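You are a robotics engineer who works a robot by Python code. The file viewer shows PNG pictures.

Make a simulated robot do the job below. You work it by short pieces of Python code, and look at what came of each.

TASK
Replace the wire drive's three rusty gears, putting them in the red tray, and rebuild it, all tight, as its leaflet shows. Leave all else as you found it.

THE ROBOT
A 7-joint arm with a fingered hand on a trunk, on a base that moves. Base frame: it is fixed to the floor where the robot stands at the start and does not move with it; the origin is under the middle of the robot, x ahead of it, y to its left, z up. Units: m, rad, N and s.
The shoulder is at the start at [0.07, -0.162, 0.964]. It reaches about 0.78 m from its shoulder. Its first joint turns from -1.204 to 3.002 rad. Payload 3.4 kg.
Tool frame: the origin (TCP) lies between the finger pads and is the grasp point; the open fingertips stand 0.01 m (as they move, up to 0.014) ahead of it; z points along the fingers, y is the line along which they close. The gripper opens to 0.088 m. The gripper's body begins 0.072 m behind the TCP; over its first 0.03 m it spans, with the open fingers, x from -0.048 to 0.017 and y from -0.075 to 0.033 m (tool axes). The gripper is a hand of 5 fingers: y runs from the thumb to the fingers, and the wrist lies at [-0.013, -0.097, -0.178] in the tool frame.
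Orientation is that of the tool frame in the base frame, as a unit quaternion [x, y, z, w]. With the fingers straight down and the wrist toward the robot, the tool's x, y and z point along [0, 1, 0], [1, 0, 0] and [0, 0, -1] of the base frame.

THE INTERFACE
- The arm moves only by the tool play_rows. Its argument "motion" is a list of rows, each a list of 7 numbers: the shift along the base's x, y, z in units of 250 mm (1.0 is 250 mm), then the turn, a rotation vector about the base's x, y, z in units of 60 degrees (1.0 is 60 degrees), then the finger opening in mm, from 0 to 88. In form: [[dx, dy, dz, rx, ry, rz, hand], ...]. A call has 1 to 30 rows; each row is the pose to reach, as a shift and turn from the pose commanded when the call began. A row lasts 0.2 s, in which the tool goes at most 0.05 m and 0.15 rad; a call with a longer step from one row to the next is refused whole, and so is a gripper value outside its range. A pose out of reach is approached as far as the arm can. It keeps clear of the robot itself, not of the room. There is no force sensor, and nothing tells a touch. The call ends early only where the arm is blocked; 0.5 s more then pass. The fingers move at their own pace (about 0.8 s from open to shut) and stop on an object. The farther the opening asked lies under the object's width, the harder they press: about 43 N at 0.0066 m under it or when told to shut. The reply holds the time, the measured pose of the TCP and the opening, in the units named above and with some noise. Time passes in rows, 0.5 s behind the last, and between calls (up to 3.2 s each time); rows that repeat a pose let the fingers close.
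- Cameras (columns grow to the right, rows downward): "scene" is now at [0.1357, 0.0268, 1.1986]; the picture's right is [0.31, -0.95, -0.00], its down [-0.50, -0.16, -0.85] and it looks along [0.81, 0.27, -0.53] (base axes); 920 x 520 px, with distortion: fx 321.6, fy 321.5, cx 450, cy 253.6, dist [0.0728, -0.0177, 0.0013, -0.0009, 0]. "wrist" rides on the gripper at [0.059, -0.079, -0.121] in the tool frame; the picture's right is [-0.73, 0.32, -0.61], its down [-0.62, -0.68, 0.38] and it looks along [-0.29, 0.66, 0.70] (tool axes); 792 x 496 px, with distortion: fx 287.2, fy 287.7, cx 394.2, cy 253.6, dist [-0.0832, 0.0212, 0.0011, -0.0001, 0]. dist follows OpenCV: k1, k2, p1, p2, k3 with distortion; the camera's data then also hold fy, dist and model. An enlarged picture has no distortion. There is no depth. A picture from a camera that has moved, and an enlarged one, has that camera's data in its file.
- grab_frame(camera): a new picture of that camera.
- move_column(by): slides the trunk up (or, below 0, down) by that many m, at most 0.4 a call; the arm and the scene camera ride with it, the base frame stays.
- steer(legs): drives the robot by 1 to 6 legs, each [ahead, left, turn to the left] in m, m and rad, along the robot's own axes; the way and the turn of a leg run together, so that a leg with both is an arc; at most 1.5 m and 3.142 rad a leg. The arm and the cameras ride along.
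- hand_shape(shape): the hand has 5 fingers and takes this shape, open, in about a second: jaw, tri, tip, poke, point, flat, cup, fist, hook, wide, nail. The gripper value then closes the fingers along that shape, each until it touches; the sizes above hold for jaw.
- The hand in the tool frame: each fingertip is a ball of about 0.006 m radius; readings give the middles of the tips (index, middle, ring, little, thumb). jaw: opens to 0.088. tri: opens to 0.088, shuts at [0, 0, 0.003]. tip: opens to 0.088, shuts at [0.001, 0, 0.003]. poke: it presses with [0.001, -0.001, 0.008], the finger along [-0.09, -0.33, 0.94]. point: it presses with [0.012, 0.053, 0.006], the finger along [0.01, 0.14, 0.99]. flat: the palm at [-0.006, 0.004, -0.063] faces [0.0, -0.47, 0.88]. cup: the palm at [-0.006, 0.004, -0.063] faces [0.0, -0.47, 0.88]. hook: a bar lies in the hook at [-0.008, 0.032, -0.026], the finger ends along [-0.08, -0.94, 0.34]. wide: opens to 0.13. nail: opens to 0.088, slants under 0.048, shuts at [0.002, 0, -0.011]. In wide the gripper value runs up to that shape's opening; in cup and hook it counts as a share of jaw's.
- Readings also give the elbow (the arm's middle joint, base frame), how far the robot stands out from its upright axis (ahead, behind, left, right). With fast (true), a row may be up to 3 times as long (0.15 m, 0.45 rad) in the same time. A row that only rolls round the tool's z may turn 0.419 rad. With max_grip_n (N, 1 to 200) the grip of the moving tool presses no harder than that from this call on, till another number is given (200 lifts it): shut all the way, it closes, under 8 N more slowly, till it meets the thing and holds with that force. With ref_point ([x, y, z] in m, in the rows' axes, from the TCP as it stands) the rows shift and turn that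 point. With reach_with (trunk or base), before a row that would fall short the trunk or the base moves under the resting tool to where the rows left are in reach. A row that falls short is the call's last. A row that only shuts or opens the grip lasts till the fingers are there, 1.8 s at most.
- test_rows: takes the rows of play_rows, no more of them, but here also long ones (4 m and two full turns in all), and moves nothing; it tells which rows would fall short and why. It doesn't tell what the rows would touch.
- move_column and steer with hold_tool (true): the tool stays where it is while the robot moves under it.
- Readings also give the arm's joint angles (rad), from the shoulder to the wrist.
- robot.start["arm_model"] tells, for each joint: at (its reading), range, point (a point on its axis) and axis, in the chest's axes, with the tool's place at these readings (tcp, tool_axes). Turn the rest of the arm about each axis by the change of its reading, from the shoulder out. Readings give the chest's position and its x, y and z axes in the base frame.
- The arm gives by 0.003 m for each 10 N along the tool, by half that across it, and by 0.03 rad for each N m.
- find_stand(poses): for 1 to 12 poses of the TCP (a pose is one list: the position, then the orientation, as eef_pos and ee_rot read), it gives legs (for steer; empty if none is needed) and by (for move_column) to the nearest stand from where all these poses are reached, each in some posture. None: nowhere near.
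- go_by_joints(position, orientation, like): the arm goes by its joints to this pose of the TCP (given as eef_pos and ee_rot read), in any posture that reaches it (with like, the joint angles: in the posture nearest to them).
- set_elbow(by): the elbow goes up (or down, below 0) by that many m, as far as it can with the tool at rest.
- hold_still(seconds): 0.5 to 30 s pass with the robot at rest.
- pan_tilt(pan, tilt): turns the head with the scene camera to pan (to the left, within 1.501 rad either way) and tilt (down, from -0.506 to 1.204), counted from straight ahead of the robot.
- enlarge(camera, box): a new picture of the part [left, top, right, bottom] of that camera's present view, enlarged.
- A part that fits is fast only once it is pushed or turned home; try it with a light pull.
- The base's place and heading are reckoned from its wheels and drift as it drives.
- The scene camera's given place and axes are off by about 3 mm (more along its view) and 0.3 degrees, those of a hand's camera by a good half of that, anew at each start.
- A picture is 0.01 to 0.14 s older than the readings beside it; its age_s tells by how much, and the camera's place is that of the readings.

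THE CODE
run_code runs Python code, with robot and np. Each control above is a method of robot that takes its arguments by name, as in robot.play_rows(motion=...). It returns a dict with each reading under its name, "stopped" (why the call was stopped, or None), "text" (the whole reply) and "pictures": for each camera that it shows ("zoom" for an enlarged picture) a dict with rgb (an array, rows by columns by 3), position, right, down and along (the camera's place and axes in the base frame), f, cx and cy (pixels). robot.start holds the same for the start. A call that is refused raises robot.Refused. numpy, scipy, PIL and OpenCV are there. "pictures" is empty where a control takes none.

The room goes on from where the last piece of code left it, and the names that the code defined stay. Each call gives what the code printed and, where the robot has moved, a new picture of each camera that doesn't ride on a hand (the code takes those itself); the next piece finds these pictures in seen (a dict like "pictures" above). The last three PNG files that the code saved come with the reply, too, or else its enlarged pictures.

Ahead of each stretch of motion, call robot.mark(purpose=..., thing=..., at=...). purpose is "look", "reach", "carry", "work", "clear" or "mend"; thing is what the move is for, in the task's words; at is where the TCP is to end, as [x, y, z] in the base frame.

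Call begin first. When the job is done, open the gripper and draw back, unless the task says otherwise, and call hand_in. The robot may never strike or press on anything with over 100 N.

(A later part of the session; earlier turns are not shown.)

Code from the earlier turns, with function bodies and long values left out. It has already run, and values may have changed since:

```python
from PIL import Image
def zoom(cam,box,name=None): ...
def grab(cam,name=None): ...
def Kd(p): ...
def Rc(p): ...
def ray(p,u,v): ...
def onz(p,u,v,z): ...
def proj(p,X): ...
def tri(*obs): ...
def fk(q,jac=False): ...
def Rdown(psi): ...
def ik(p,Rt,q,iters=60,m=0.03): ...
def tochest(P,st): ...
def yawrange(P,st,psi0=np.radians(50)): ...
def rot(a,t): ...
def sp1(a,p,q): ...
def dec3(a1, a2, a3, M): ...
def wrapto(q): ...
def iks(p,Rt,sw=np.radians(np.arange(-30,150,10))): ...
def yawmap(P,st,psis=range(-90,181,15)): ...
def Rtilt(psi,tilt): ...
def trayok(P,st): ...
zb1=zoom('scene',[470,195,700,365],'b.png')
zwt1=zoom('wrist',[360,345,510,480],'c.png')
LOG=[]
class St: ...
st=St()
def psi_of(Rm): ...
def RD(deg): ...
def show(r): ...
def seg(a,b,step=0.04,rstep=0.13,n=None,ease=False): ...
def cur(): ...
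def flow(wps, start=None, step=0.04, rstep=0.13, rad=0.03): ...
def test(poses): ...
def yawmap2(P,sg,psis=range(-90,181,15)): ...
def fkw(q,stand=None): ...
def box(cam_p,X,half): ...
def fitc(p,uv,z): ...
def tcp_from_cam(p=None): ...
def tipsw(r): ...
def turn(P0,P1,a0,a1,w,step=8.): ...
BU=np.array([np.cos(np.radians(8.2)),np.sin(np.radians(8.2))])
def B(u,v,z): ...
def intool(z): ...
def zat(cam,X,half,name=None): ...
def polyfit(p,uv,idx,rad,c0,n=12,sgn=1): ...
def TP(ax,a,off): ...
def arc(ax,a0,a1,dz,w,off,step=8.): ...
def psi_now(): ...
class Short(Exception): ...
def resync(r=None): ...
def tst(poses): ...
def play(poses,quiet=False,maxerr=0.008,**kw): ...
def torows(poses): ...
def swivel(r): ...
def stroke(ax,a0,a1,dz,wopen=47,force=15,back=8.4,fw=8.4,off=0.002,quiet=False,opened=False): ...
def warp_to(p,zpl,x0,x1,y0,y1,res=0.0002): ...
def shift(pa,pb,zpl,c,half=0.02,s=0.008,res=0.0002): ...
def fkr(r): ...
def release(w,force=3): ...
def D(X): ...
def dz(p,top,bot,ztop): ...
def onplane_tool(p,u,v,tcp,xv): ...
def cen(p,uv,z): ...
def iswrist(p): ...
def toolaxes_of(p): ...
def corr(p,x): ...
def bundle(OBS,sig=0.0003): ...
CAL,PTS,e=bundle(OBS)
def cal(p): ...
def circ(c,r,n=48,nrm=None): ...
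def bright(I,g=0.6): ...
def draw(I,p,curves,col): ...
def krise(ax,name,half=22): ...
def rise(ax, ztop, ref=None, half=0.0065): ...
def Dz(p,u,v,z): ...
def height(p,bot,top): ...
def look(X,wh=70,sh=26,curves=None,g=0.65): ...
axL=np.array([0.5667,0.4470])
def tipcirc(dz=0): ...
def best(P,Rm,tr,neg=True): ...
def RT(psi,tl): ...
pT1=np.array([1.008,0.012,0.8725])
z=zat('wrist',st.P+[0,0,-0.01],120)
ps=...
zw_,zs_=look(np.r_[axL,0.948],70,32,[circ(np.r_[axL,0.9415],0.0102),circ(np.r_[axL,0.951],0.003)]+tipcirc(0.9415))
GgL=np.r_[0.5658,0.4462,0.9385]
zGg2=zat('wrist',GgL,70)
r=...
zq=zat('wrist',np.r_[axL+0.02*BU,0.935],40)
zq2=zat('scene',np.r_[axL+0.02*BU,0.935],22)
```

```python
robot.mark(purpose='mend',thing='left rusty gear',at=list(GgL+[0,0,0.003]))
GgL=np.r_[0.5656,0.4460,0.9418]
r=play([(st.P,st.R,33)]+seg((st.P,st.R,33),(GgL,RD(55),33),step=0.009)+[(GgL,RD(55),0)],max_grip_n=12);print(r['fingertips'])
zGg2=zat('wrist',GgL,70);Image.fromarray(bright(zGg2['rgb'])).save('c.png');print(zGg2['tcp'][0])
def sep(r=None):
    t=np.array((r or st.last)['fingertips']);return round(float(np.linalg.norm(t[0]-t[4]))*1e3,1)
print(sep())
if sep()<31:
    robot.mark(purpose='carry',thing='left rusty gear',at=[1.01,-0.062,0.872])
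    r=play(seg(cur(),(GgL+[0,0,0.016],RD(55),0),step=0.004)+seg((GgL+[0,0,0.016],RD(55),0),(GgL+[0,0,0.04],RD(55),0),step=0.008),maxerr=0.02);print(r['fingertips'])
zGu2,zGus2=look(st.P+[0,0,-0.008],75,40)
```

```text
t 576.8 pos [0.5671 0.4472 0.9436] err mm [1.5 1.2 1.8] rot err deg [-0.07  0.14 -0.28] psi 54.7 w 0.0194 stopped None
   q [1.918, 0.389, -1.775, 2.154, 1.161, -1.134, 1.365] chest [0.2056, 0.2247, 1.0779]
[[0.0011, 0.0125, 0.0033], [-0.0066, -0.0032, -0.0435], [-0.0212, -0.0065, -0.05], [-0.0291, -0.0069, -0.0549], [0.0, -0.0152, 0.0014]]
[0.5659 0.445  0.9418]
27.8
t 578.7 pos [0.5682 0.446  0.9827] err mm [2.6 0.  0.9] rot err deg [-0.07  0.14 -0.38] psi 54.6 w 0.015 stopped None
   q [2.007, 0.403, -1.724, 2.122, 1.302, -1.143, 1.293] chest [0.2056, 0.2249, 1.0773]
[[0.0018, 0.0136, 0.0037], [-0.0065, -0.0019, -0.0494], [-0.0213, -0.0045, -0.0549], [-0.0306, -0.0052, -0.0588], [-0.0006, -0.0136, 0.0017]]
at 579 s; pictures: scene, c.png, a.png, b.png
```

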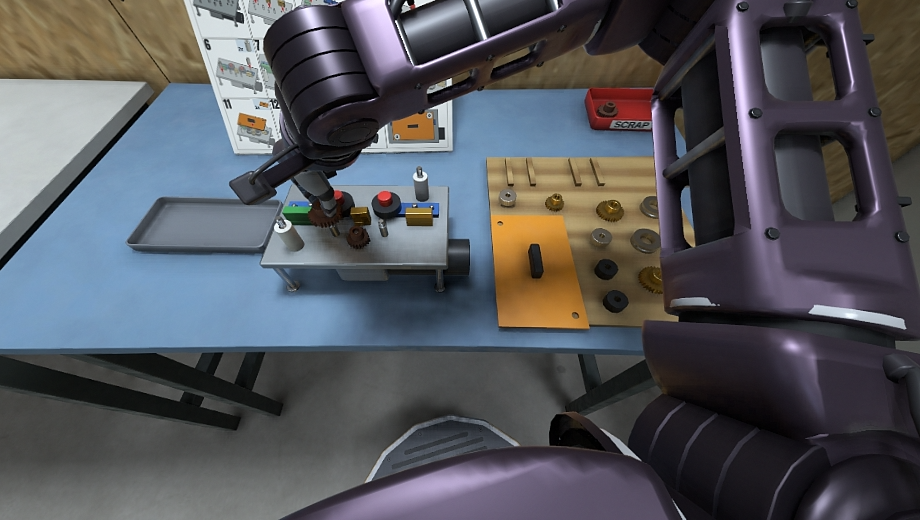

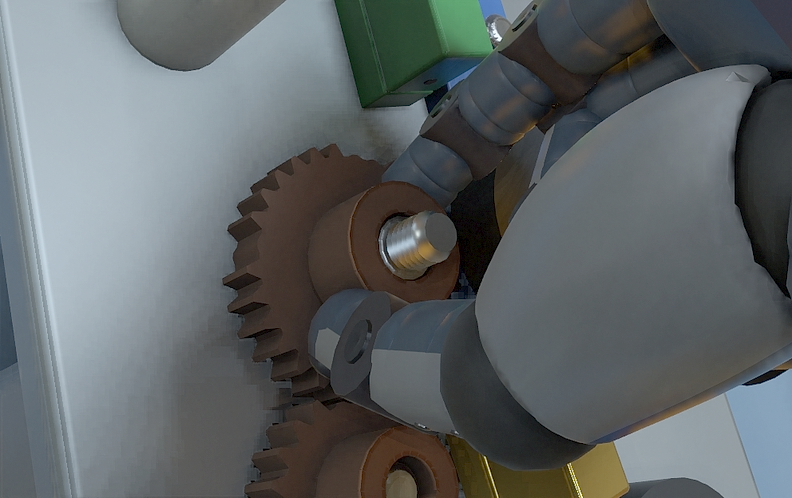

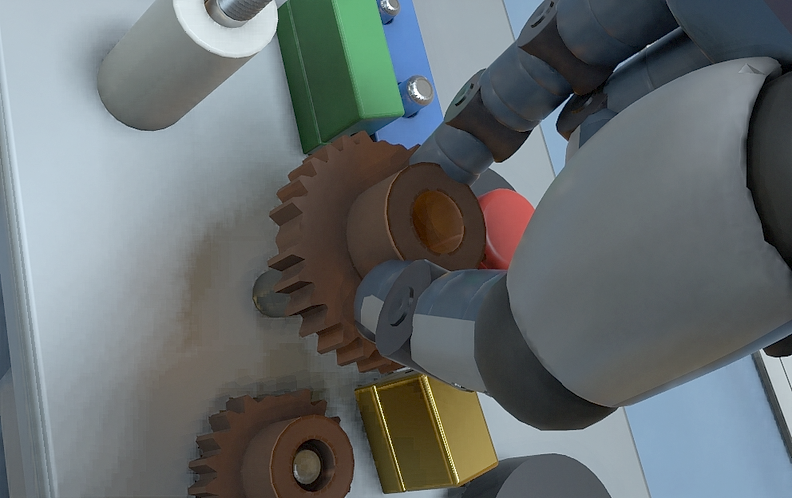

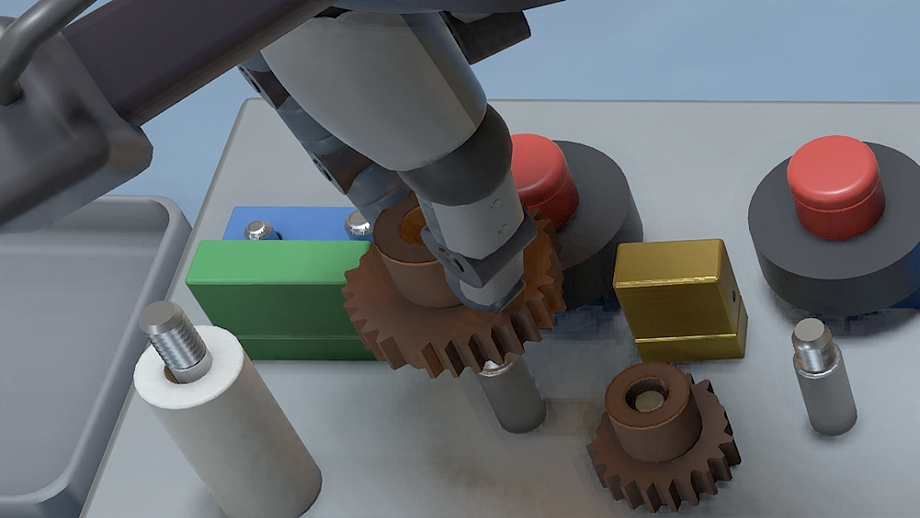

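```python
pT2=np.array([1.010,-0.064,0.8735])
ps=flow([(st.P+[0,0,0.04],RD(54),0),(np.array([0.72,0.18,1.03]),RT(25,6),0),(pT2+[-0.02,0.015,0.09],RT(-10,20),0),(pT2+[0,0,0.02],RT(-12,20),0)],step=0.04,rad=0.06)
ps+=seg(ps[-1],(pT2,RT(-12,20),0),step=0.007)
r=play(ps);print(r['fingertips'],swivel(r))
assert sep()>20
robot.mark(purpose='clear',thing='left rusty gear',at=list(pT2+[0,0,0.06]))
r=release(32)
z=zat('wrist',st.P+[0,0,-0.01],120);Image.fromarray(bright(z['rgb'])).save('c.png')
axP=np.array([0.5612,0.4128]);Gp=np.r_[axP+[-0.001,-0.0005],0.9418]
robot.mark(purpose='reach',thing='rusty pinion',at=list(Gp))
ps=flow([(pT2+[-0.012,0,0.08],RT(-10,20),31),(np.array([0.72,0.18,1.03]),RT(45,5),30),(np.r_[Gp[:2],1.01],RD(90),30),(np.r_[Gp[:2],0.96],RD(90),30)],step=0.04,rad=0.045)
r=play(ps);print(r['fingertips'],swivel(r))
zw_,zs_=look(np.r_[axP,0.945],70,32,[circ(np.r_[axP,0.9415],0.0085),circ(np.r_[axP,0.9415],0.004)]+tipcirc(0.9415));print(zw_['tcp'][0])
```

```text
t 583.8 pos [ 1.0097 -0.0646  0.8764] err mm [-0.3 -0.6  2.9] rot err deg [ 0.31 -0.02 -0.06] psi -12.2 w 0.0153 stopped None
   q [1.56, 0.997, -1.925, 0.761, 1.141, -0.445, 0.838] chest [0.2048, 0.2228, 1.0821]
[[-0.0001, 0.0129, 0.003], [-0.0065, -0.0019, -0.0494], [-0.0213, -0.0045, -0.0549], [-0.0306, -0.0052, -0.0588], [0.0032, -0.0133, 0.0023]] 109.5641491167382
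t 591.8 pos [0.5627 0.4109 0.9646] err mm [ 2.5 -1.4  4.6] rot err deg [-0.11  0.   -0.34] psi 89.7 w 0.0312 stopped None
   q [1.972, 0.602, -1.796, 2.129, 1.607, -0.803, 0.417] chest [0.2058, 0.2233, 1.0781]
[[-0.0005, 0.0205, 0.0044], [-0.0068, -0.0044, -0.0396], [-0.0203, -0.0061, -0.0468], [-0.0302, -0.0059, -0.0528], [0.0002, -0.0218, 0.0026]] 105.03278338710993
[0.562  0.4108 0.9652]
at 592 s; pictures: scene, c.png, a.png, b.png
```

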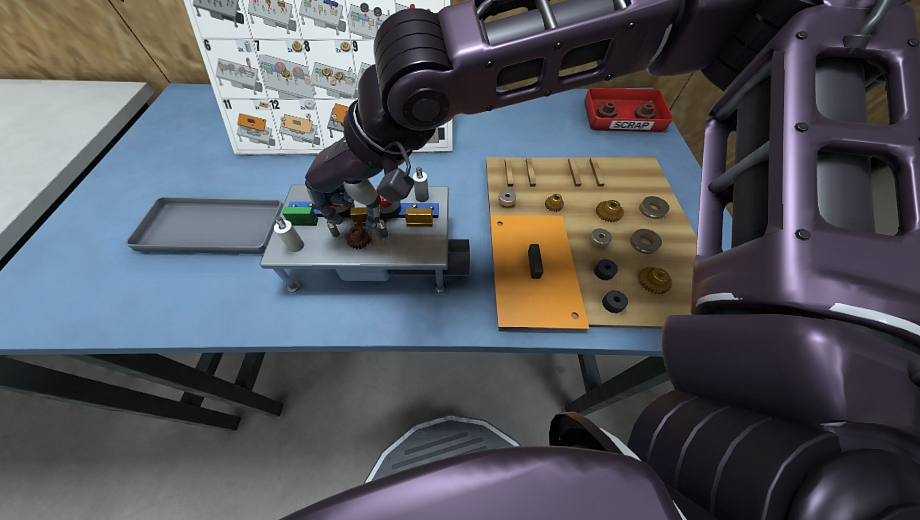

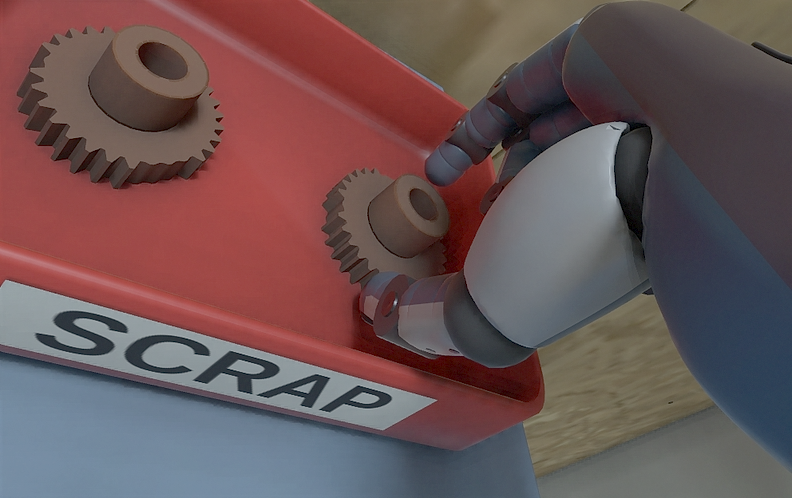

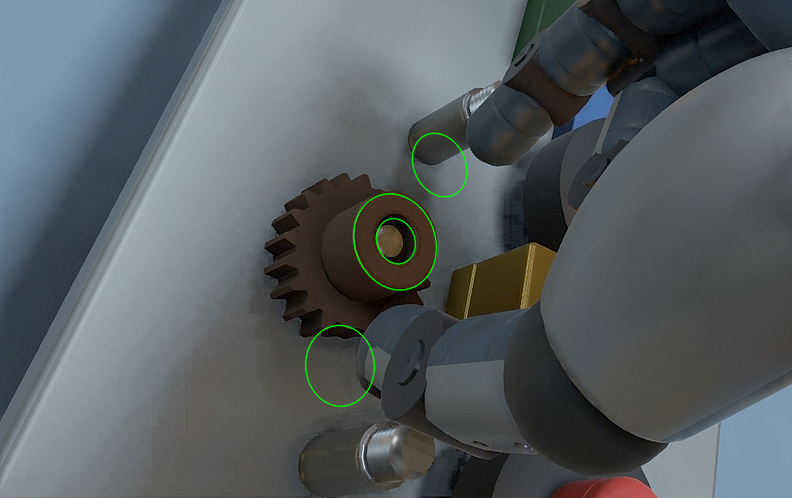

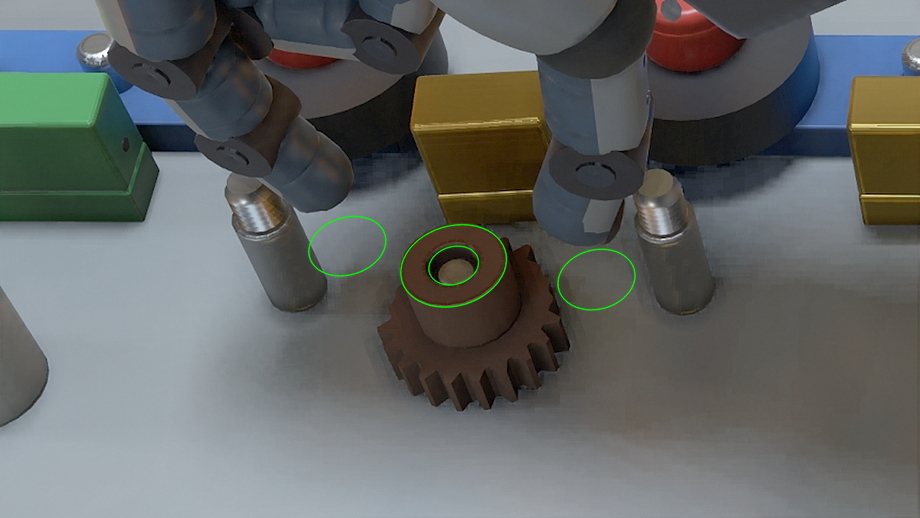

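```python
Gp=np.r_[axP+[-0.0014,0.0003],0.9415]
a=(np.r_[Gp[:2],0.954],RD(96),26.5)
r=play(seg(cur(),a,n=2)+seg(a,(Gp,RD(96),26.5),step=0.005)+[(Gp,RD(96),0)],max_grip_n=12);print(r['fingertips'],sep())
zPg=zat('wrist',Gp,70);Image.fromarray(bright(zPg['rgb'])).save('c.png');print(zPg['tcp'][0])
if sep()<27.5:
    robot.mark(purpose='carry',thing='rusty pinion',at=[1.01,-0.026,0.872])
    r=play(seg(cur(),(Gp+[0,0,0.012],RD(96),0),step=0.004)+seg((Gp+[0,0,0.012],RD(96),0),(Gp+[0,0,0.032],RD(96),0),step=0.007),maxerr=0.02);print(r['fingertips'])
zPu,zPus=look(st.P+[0,0,-0.008],75,40)
```

```text
t 594.7 pos [0.5609 0.4127 0.9434] err mm [ 1.1 -0.4  1.9] rot err deg [-0.13  0.22 -0.16] psi 95.8 w 0.0124 stopped None
   q [1.897, 0.599, -1.796, 2.103, 1.634, -0.777, 0.257] chest [0.2058, 0.2234, 1.0781]
[[0.0009, 0.0093, 0.0031], [-0.007, -0.0034, -0.0444], [-0.0214, -0.0055, -0.0498], [-0.03, -0.0071, -0.0564], [-0.0002, -0.0123, 0.002]] 21.7
[0.5614 0.4133 0.9426]
t 596.4 pos [0.5618 0.4136 0.9744] err mm [2.  0.5 0.9] rot err deg [-0.13  0.22 -0.16] psi 95.8 w 0.0122 stopped None
   q [1.941, 0.602, -1.737, 2.077, 1.733, -0.834, 0.215] chest [0.2058, 0.2233, 1.0781]
[[0.0009, 0.0093, 0.0031], [-0.0067, -0.0027, -0.0488], [-0.0205, -0.0031, -0.0547], [-0.0304, -0.0051, -0.0588], [-0.0002, -0.0123, 0.002]]
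at 596 s; pictures: scene, c.png, a.png, b.png
```

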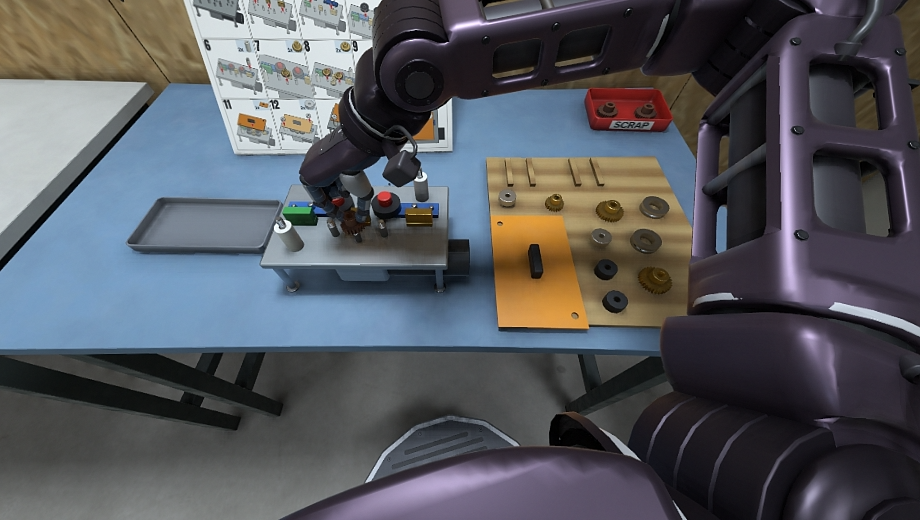

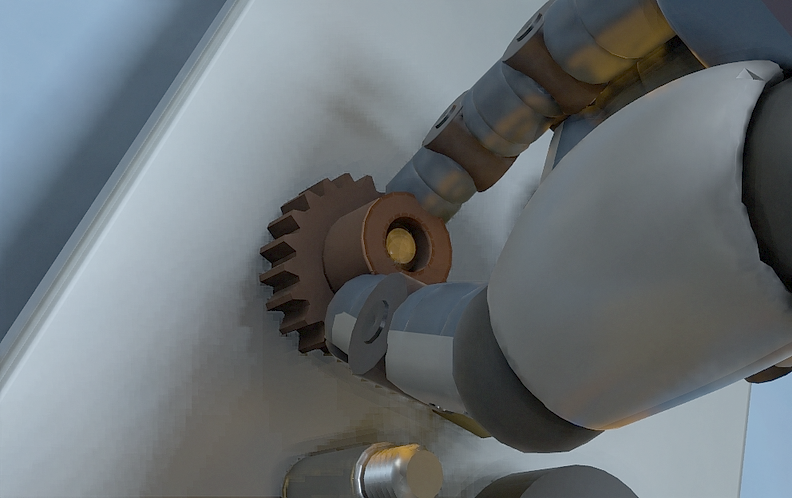

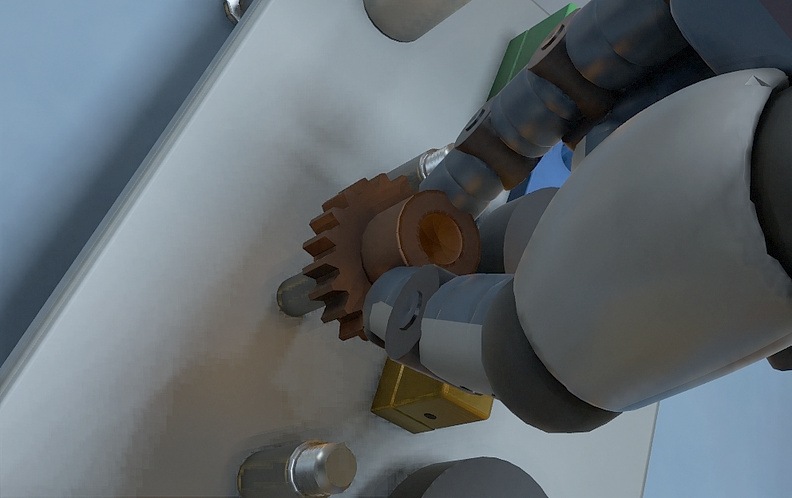

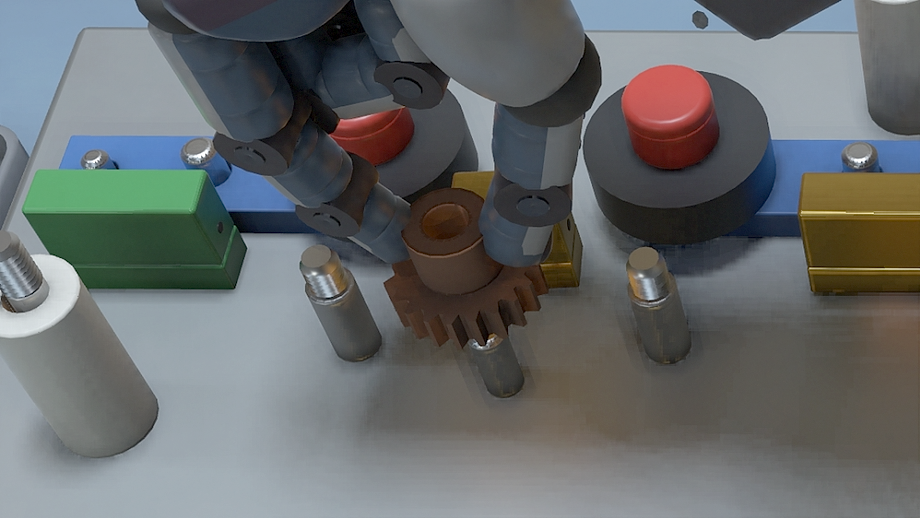

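```python
pT3=np.array([1.009,-0.024,0.8725])
ps=flow([(st.P+[0,0,0.05],RD(92),0),(np.array([0.72,0.18,1.03]),RT(40,5),0),(pT3+[-0.02,0.015,0.09],RT(-6,17),0),(pT3+[0,0,0.03],RT(-10,17),0)],step=0.04,rad=0.06)
ps+=seg(ps[-1],(pT3+[0,0,0.02],RT(-10,17),0),step=0.01)
r=play(ps);print(r['fingertips'],swivel(r),sep())
zw_,zs_=look(st.P+[0,0,-0.01],120,34)
zE=zoom('scene',[270,170,450,270],'c.png')
```

```text
t 601.0 pos [ 1.0118 -0.0227  0.8904] err mm [ 2.8  1.3 -2.1] rot err deg [-0.04  0.1  -0.1 ] psi -10.1 w 0.0117 stopped None
   q [1.663, 0.944, -2.012, 0.805, 1.223, -0.539, 0.81] chest [0.208, 0.222, 1.0792]
[[0.0021, 0.01, 0.0028], [-0.0067, -0.0027, -0.0488], [-0.0205, -0.0031, -0.0547], [-0.0311, -0.0051, -0.0606], [0.0008, -0.0115, 0.0014]] 110.76670880610229 21.6
at 601 s; pictures: scene, a.png, b.png, c.png
```

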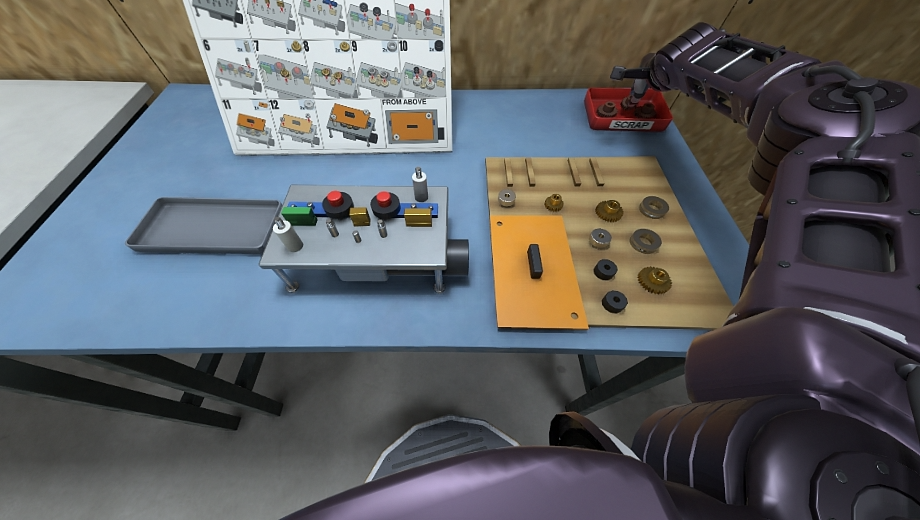

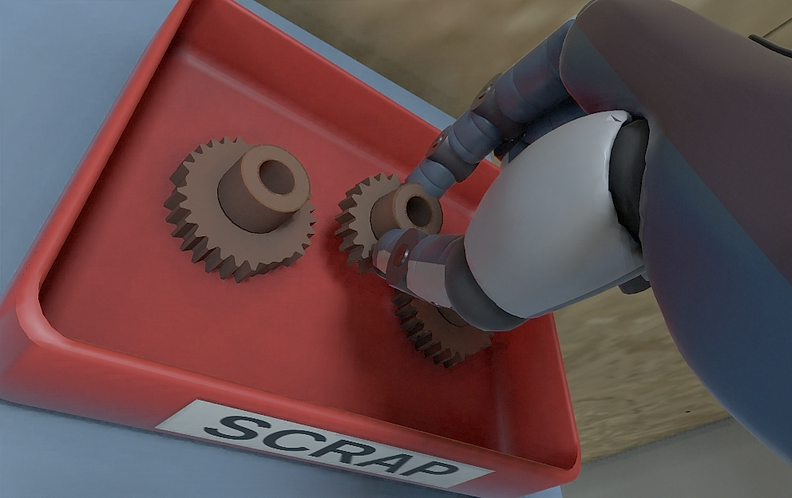

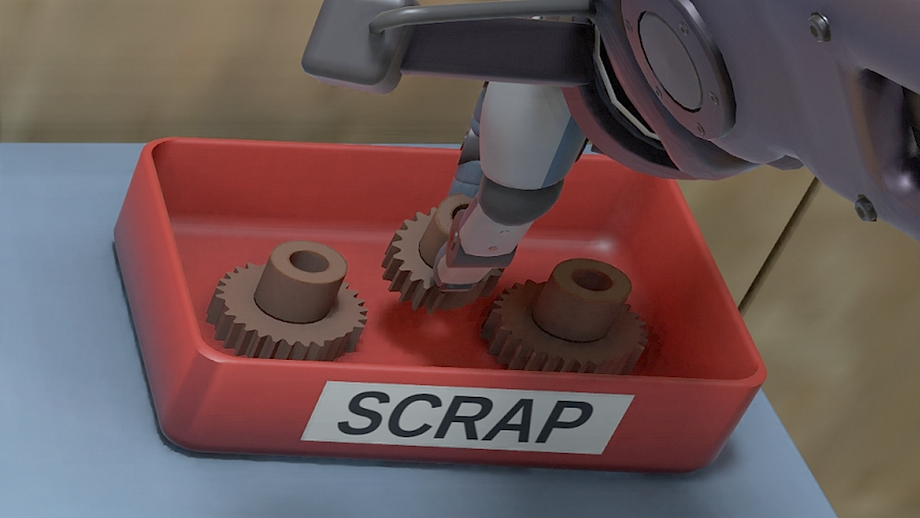

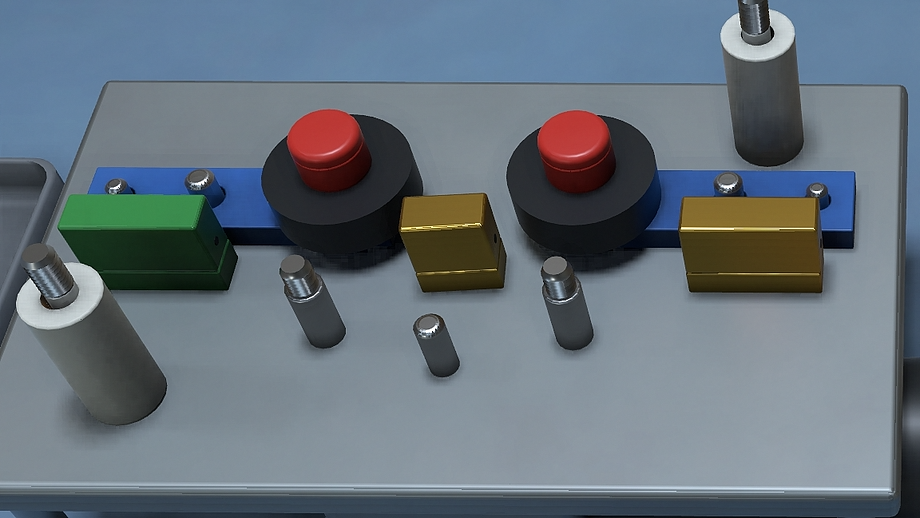

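```python
pT3=np.array([1.008,-0.0235,0.8725])
r=play(seg(cur(),(pT3,RT(-10,17),0),step=0.007))
robot.mark(purpose='clear',thing='rusty pinion',at=list(pT3+[0,0,0.06]))
r=release(28)
nP=np.array([0.7269,0.1308]);GnP=np.r_[nP,0.8775]
robot.mark(purpose='reach',thing='new pinion',at=list(GnP))
ps=flow([(pT3+[-0.012,0,0.08],RT(-8,17),30),(np.array([0.80,0.09,0.97]),RT(55,4),30),(np.r_[nP,0.93],RD(88),30),(np.r_[nP,0.905],RD(90),30)],step=0.04,rad=0.04)
ps+=seg(ps[-1],(np.r_[nP,0.897],RD(90),30),n=2)
r=play(ps);print(r['fingertips'],swivel(r))
zw_,zs_=look(np.r_[nP,0.882],70,28,[circ(np.r_[nP,0.8775],0.0085),circ(np.r_[nP,0.8775],0.004)]+tipcirc(0.8775));print(zw_['tcp'][0])
z=zoom('scene',[575,80,680,140],'c.png')
```

```text
t 602.1 pos [ 1.0104 -0.0236  0.8746] err mm [ 2.4 -0.1  2.1] rot err deg [ 0.1  -0.07 -0.07] psi -10.1 w 0.0113 stopped None
   q [1.62, 0.939, -2.007, 0.794, 1.197, -0.506, 0.846] chest [0.2062, 0.2223, 1.0782]
t 609.6 pos [0.7291 0.13   0.8979] err mm [ 2.2 -0.8  0.9] rot err deg [0.   0.11 0.  ] psi 90.0 w 0.0309 stopped None
   q [1.808, 1.33, -1.866, 1.731, 2.117, -1.066, -0.932] chest [0.2056, 0.2227, 1.0793]
[[0.0003, 0.0216, 0.0031], [-0.0074, -0.0033, -0.0401], [-0.0207, -0.0067, -0.0469], [-0.0308, -0.0075, -0.0523], [-0.0009, -0.022, 0.0027]] 94.91423868910623
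[0.7288 0.1306 0.896 ]
at 610 s; pictures: scene, a.png, b.png, c.png
```

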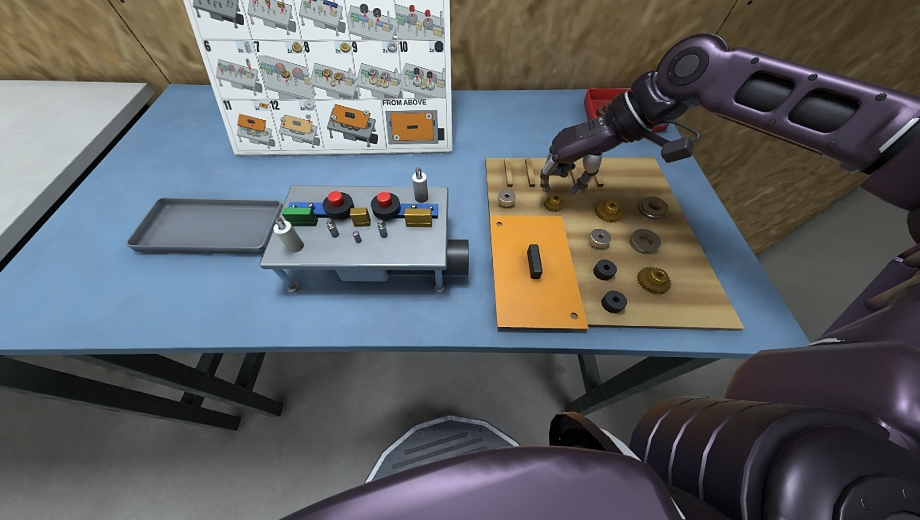

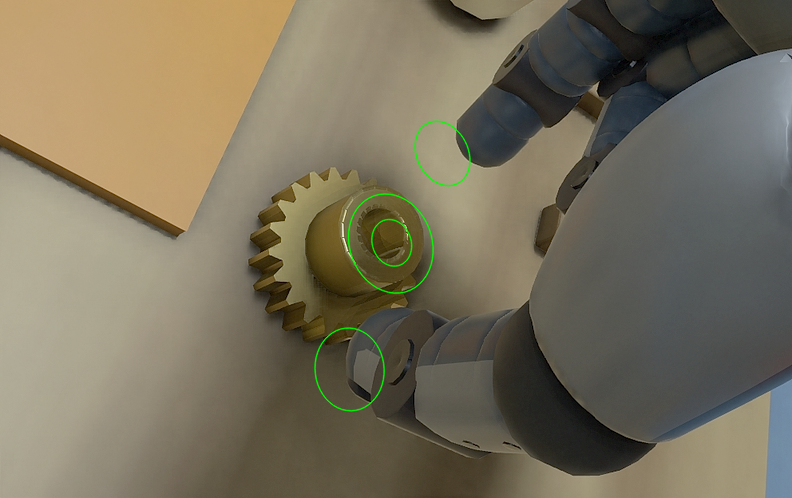

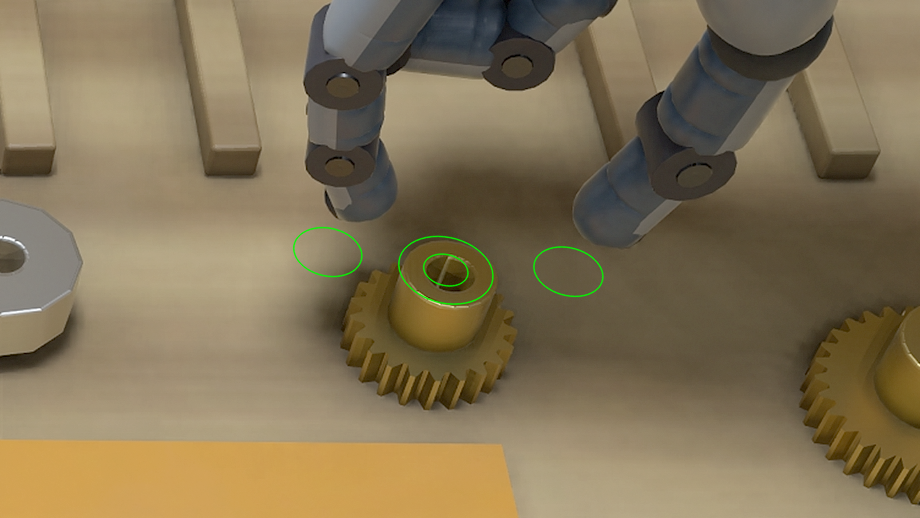

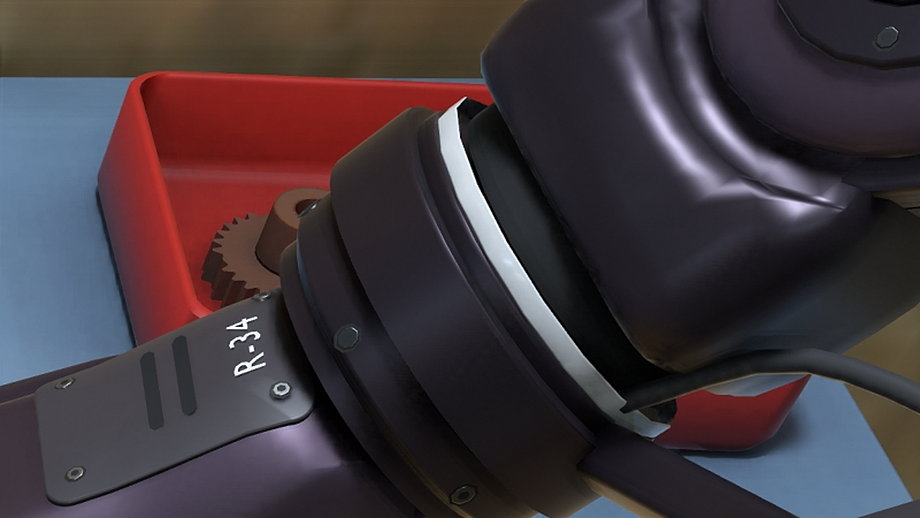

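```python
X,e=tri((cal(zw_),384,236),(cal(zs_),445,273));print(X,e)
for z in (0.876,0.877,0.878): print(z,onz(cal(zw_),384,236,z)-zw_['tcp'][0],onz(cal(zs_),445,273,z))
T=np.array(st.last['fingertips'])[[0,4]]@zw_['tcp'][1].T+zw_['tcp'][0];print(T,proj(cal(zs_),T),proj(cal(zw_),T))
```

```text
[0.7253 0.1309 0.8778] [0.0003, 0.0003]
0.876 [-0.003   0.0012 -0.02  ] [0.7275 0.1305 0.876 ]
0.877 [-0.0034  0.0006 -0.019 ] [0.7265 0.1308 0.877 ]
0.878 [-0.0038  0.     -0.018 ] [0.7255 0.1311 0.878 ]
[[0.7284 0.1522 0.8929]
 [0.7297 0.1086 0.8933]] [[347.3235 190.9754]
 [594.4537 209.0488]] [[493.4586 125.8233]
 [405.5188 351.747 ]]
at 610 s; pictures: none, as the robot has not moved
```

```python
GnP=np.array([0.7238,0.1318,0.8780])
a=(np.r_[GnP[:2],0.888],RD(90),27)
r=play(seg(cur(),a,n=2)+seg(a,(GnP,RD(90),27),step=0.005)+[(GnP,RD(90),0)],max_grip_n=10);print(r['fingertips'],sep())
zPg2=zat('wrist',GnP,70);Image.fromarray(bright(zPg2['rgb'])).save('c.png');print(zPg2['tcp'][0])
if sep()<27.5:
    robot.mark(purpose='carry',thing='new pinion',at=list(Gp))
    H=np.r_[Gp[:2],0.967]
    ps=seg(cur(),(GnP+[0,0,0.015],RD(90),0),step=0.008)
    ps+=flow([(GnP+[0,0,0.07],RD(90),0),(np.array([0.63,0.23,1.015]),RD(93),0),(np.r_[H[:2],1.015],RD(96),0),(H+[0,0,0.012],RD(96),0)],start=ps[-1],step=0.035,rad=0.04)
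    ps+=seg(ps[-1],(H,RD(96),0),n=3)
    r=play(ps);print(r['fingertips'],sep())
zw_,zs_=look(st.P+[0,0,-0.014],55,26)
```

```text
t 612.3 pos [0.7257 0.1323 0.8782] err mm [1.9 0.5 0.2] rot err deg [0.   0.11 0.  ] psi 90.0 w 0.0108 stopped None
   q [1.765, 1.333, -1.876, 1.752, 2.101, -1.014, -0.941] chest [0.2055, 0.2227, 1.0793]
[[0.0024, 0.0043, 0.001], [-0.0072, -0.0034, -0.0442], [-0.0215, -0.0054, -0.0504], [-0.03, -0.0076, -0.0545], [-0.0001, -0.0063, 0.0001]] 10.9
[0.7251 0.1317 0.8795]
t 616.6 pos [0.5603 0.4139 0.9684] err mm [0.5 0.8 1.4] rot err deg [-0.34 -0.02 -0.16] psi 95.8 w 0.0 stopped None
   q [2.039, 0.576, -1.873, 2.084, 1.773, -0.726, 0.206] chest [0.2059, 0.2232, 1.0781]
[[0.001, 0.0024, 0.0026], [-0.007, -0.0025, -0.049], [-0.0208, -0.0042, -0.0556], [-0.0308, -0.0036, -0.0601], [-0.0019, -0.0036, 0.0021]] 6.7
at 617 s; pictures: scene, c.png, a.png, b.png
```

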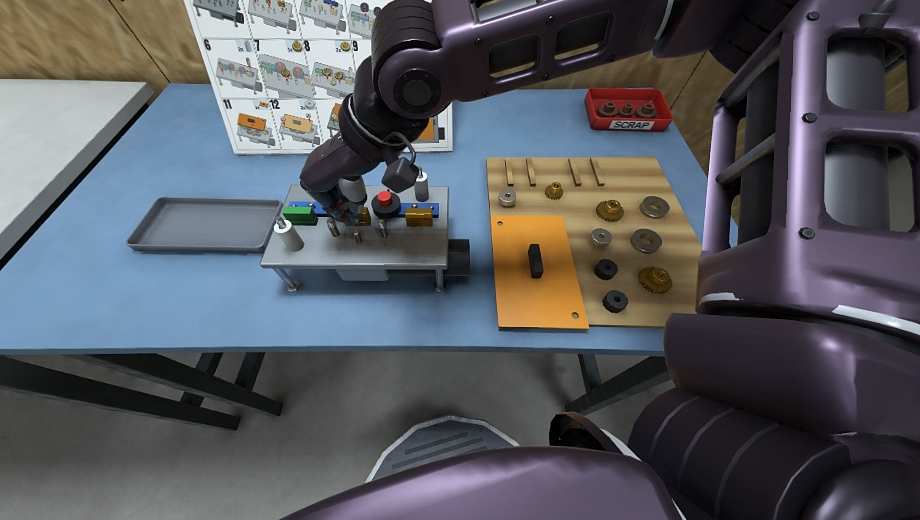

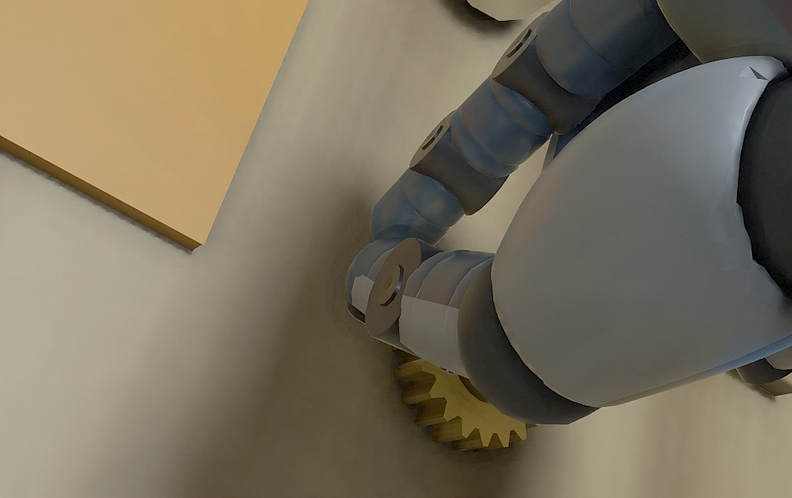

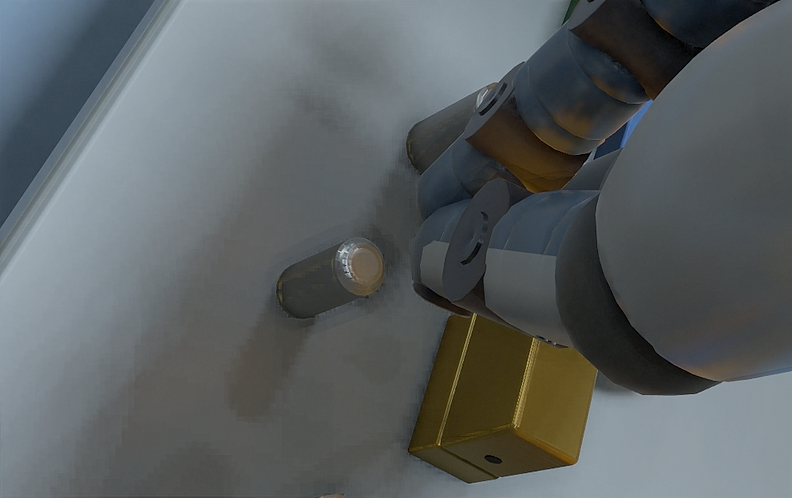

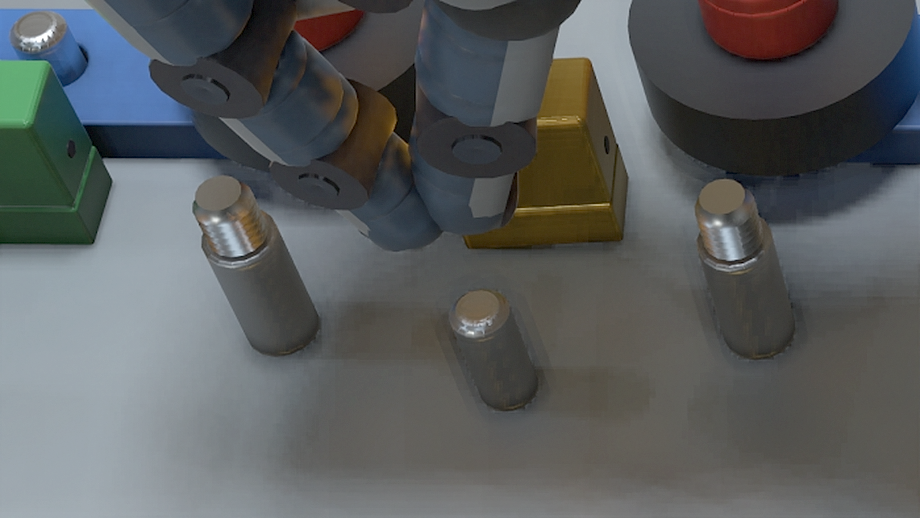

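```python
zq=zoom('scene',[520,165,590,210],'a.png')
zq2=zoom('scene',[585,190,675,300],'b.png')
zSh=zs_;zShw=zw_
print('shafts',[onz(cal(zSh),u,v,z) for u,v,z in ((218,193,0.951),(722,197,0.951))],tri((cal(zSh),479,306),(cal(zShw),365,265)))
```

```text
shafts [array([0.5663, 0.4469, 0.951 ]), array([0.5752, 0.3811, 0.951 ])] (array([0.5619, 0.4132, 0.939 ]), [0.0003, 0.0003])
at 617 s; pictures: a.png, b.png
```

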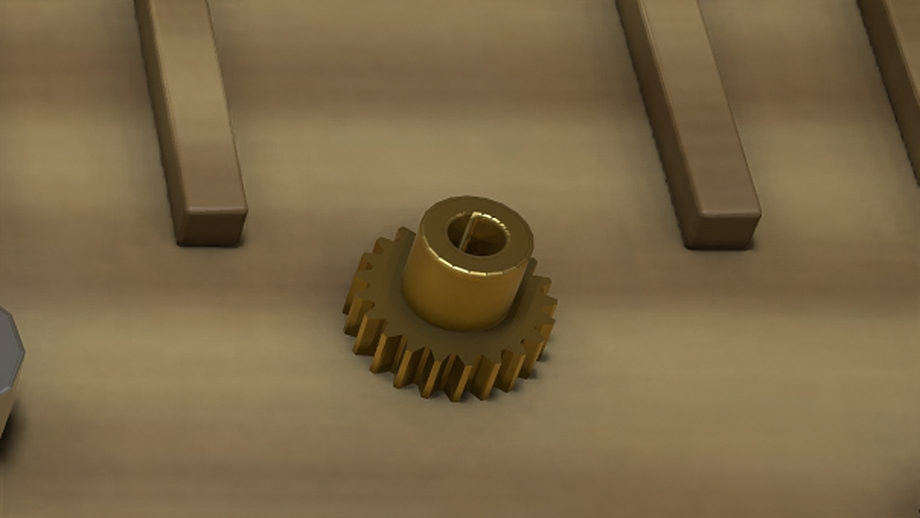

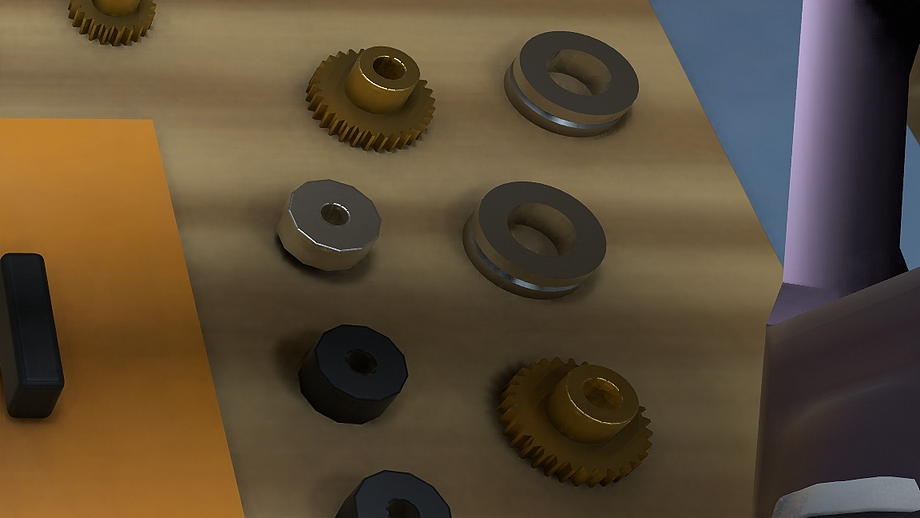

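```python
print('newF',tri((cal(zb1),467,171),(cal(zq2),389,67),(cal(zwt1),289,418)),'newN',tri((cal(zb1),567,356),(cal(zq2),603,392)))
nP=onz(cal(zq),479,234,0.877)[:2];print(nP)
robot.mark(purpose='mend',thing='new pinion',at=[*nP,0.876])
ps=flow([(st.P+[0,0,0.05],RD(95),25),(np.array([0.66,0.22,1.015]),RD(92),60),(np.r_[nP+[-0.01,0.01],0.97],RD(90),80)],step=0.04,rad=0.05)
r=play(ps,quiet=True)
r=robot.hand_shape(shape='tri');st.w=88
H=np.r_[nP+[-0.0018,0.0008],0.895]
ps=flow([(H+[0,0,0.01],RD(90),32)],step=0.02)+[(H+[0,0,0.004],RD(90),30),(H,RD(90),30)]
r=play(ps);print(r['fingertips'])
def tipcirc(dz=0,idx=(0,1,4)):
    a,b=tcp_from_cam();T=np.array(st.last['fingertips'])[list(idx)]@b.T+a
    return [circ(np.r_[t[:2],dz],0.0062) for t in T]
zw_,zs_=look(np.r_[nP,0.882],60,24,[circ(np.r_[nP,0.877],0.0085),circ(np.r_[nP,0.877],0.004)]+tipcirc(0.877));print(zw_['tcp'][0])
```

```text
newF (array([0.7224, 0.0396, 0.8768]), [0.0002, 0.0004, 0.0002]) newN (array([ 0.5962, -0.0072,  0.8768]), [0.0002, 0.0002])
[0.7543 0.1295]
t 622.0 pos [0.7538 0.1315 0.8958] err mm [1.3 1.2 0.8] rot err deg [ 0.    0.23 -0.23] psi 89.8 w 0.0317 stopped None
   q [1.803, 1.26, -1.876, 1.602, 2.171, -1.084, -0.997] chest [0.2063, 0.2229, 1.0761]
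[[0.0071, 0.0209, 0.0025], [-0.0075, 0.0203, 0.0025], [-0.021, -0.0062, -0.0476], [-0.0295, -0.0072, -0.0522], [0.0003, -0.0218, 0.0025]]
[0.7554 0.133  0.8951]
at 622 s; pictures: scene, a.png, b.png
```

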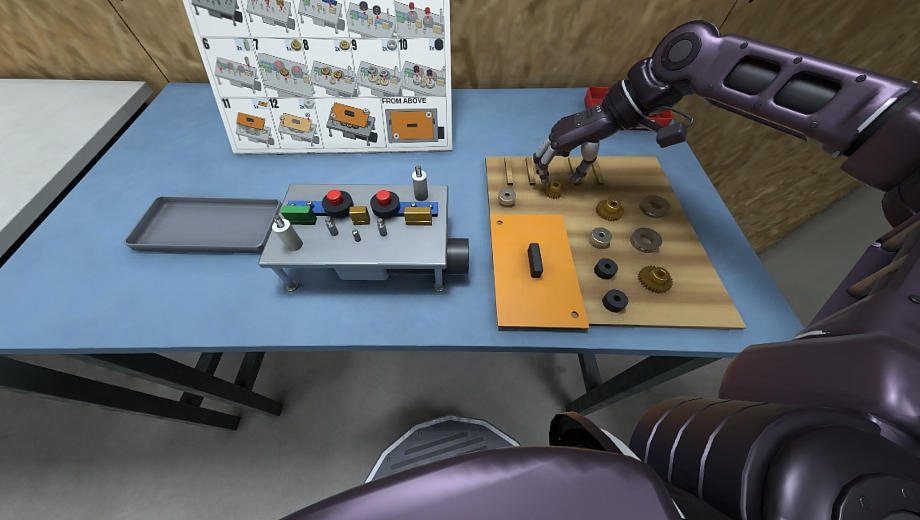

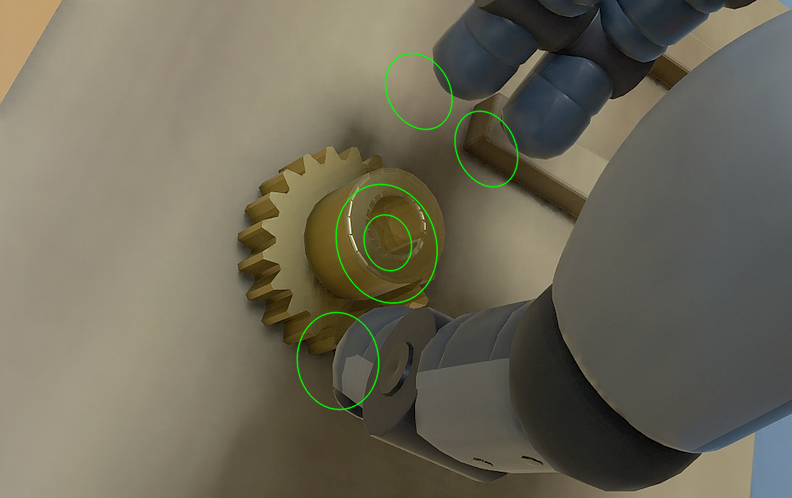

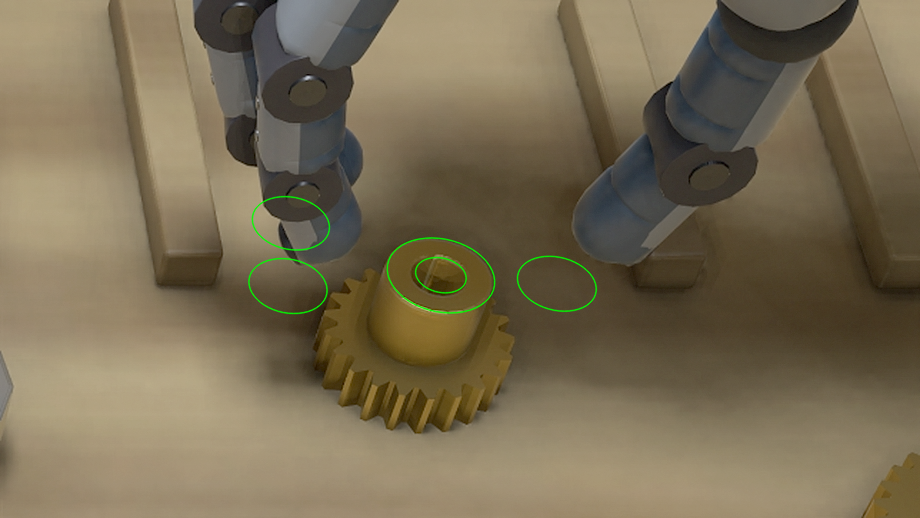

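```python
CALh=CAL.copy();CALh[:6]*=0.7
def relp(zw): return intool(corr(zw,CALh))
def rel(zw,u,v,zt): return onz(relp(zw),u,v,zt)
t=rel(zw_,396,226,0.0185);print('hub in tool',t*1e3)
print('old pinion at grip',rel(zPg,408,240,0.001)*1e3)
d=st.R@np.r_[t[:2]-[0,-0.001],0];print(d)
GnP=np.r_[(st.P+d)[:2],0.876]
a=(np.r_[GnP[:2],0.886],RD(90),26)
r=play(seg(cur(),a,n=2)+seg(a,(GnP,RD(90),26),step=0.004));print(r['fingertips'])
zw_,zs_=look(np.r_[nP,0.874],60,24)
```

```text
hub in tool [ 0.632   0.1574 18.5   ]
old pinion at grip [0.5863 0.3641 1.    ]
[-0.0006  0.0012  0.    ]
t 623.5 pos [0.7537 0.1329 0.8783] err mm [1.8 1.4 2.3] rot err deg [ 0.    0.23 -0.23] psi 89.8 w 0.0249 stopped None
   q [1.758, 1.258, -1.88, 1.604, 2.168, -1.042, -1.019] chest [0.2063, 0.223, 1.0761]
[[0.0067, 0.019, 0.0028], [-0.0068, 0.0196, 0.0029], [-0.0208, -0.0067, -0.0465], [-0.0311, -0.0071, -0.0523], [-0.0001, -0.0189, 0.0022]]
at 623 s; pictures: scene, a.png, b.png
```

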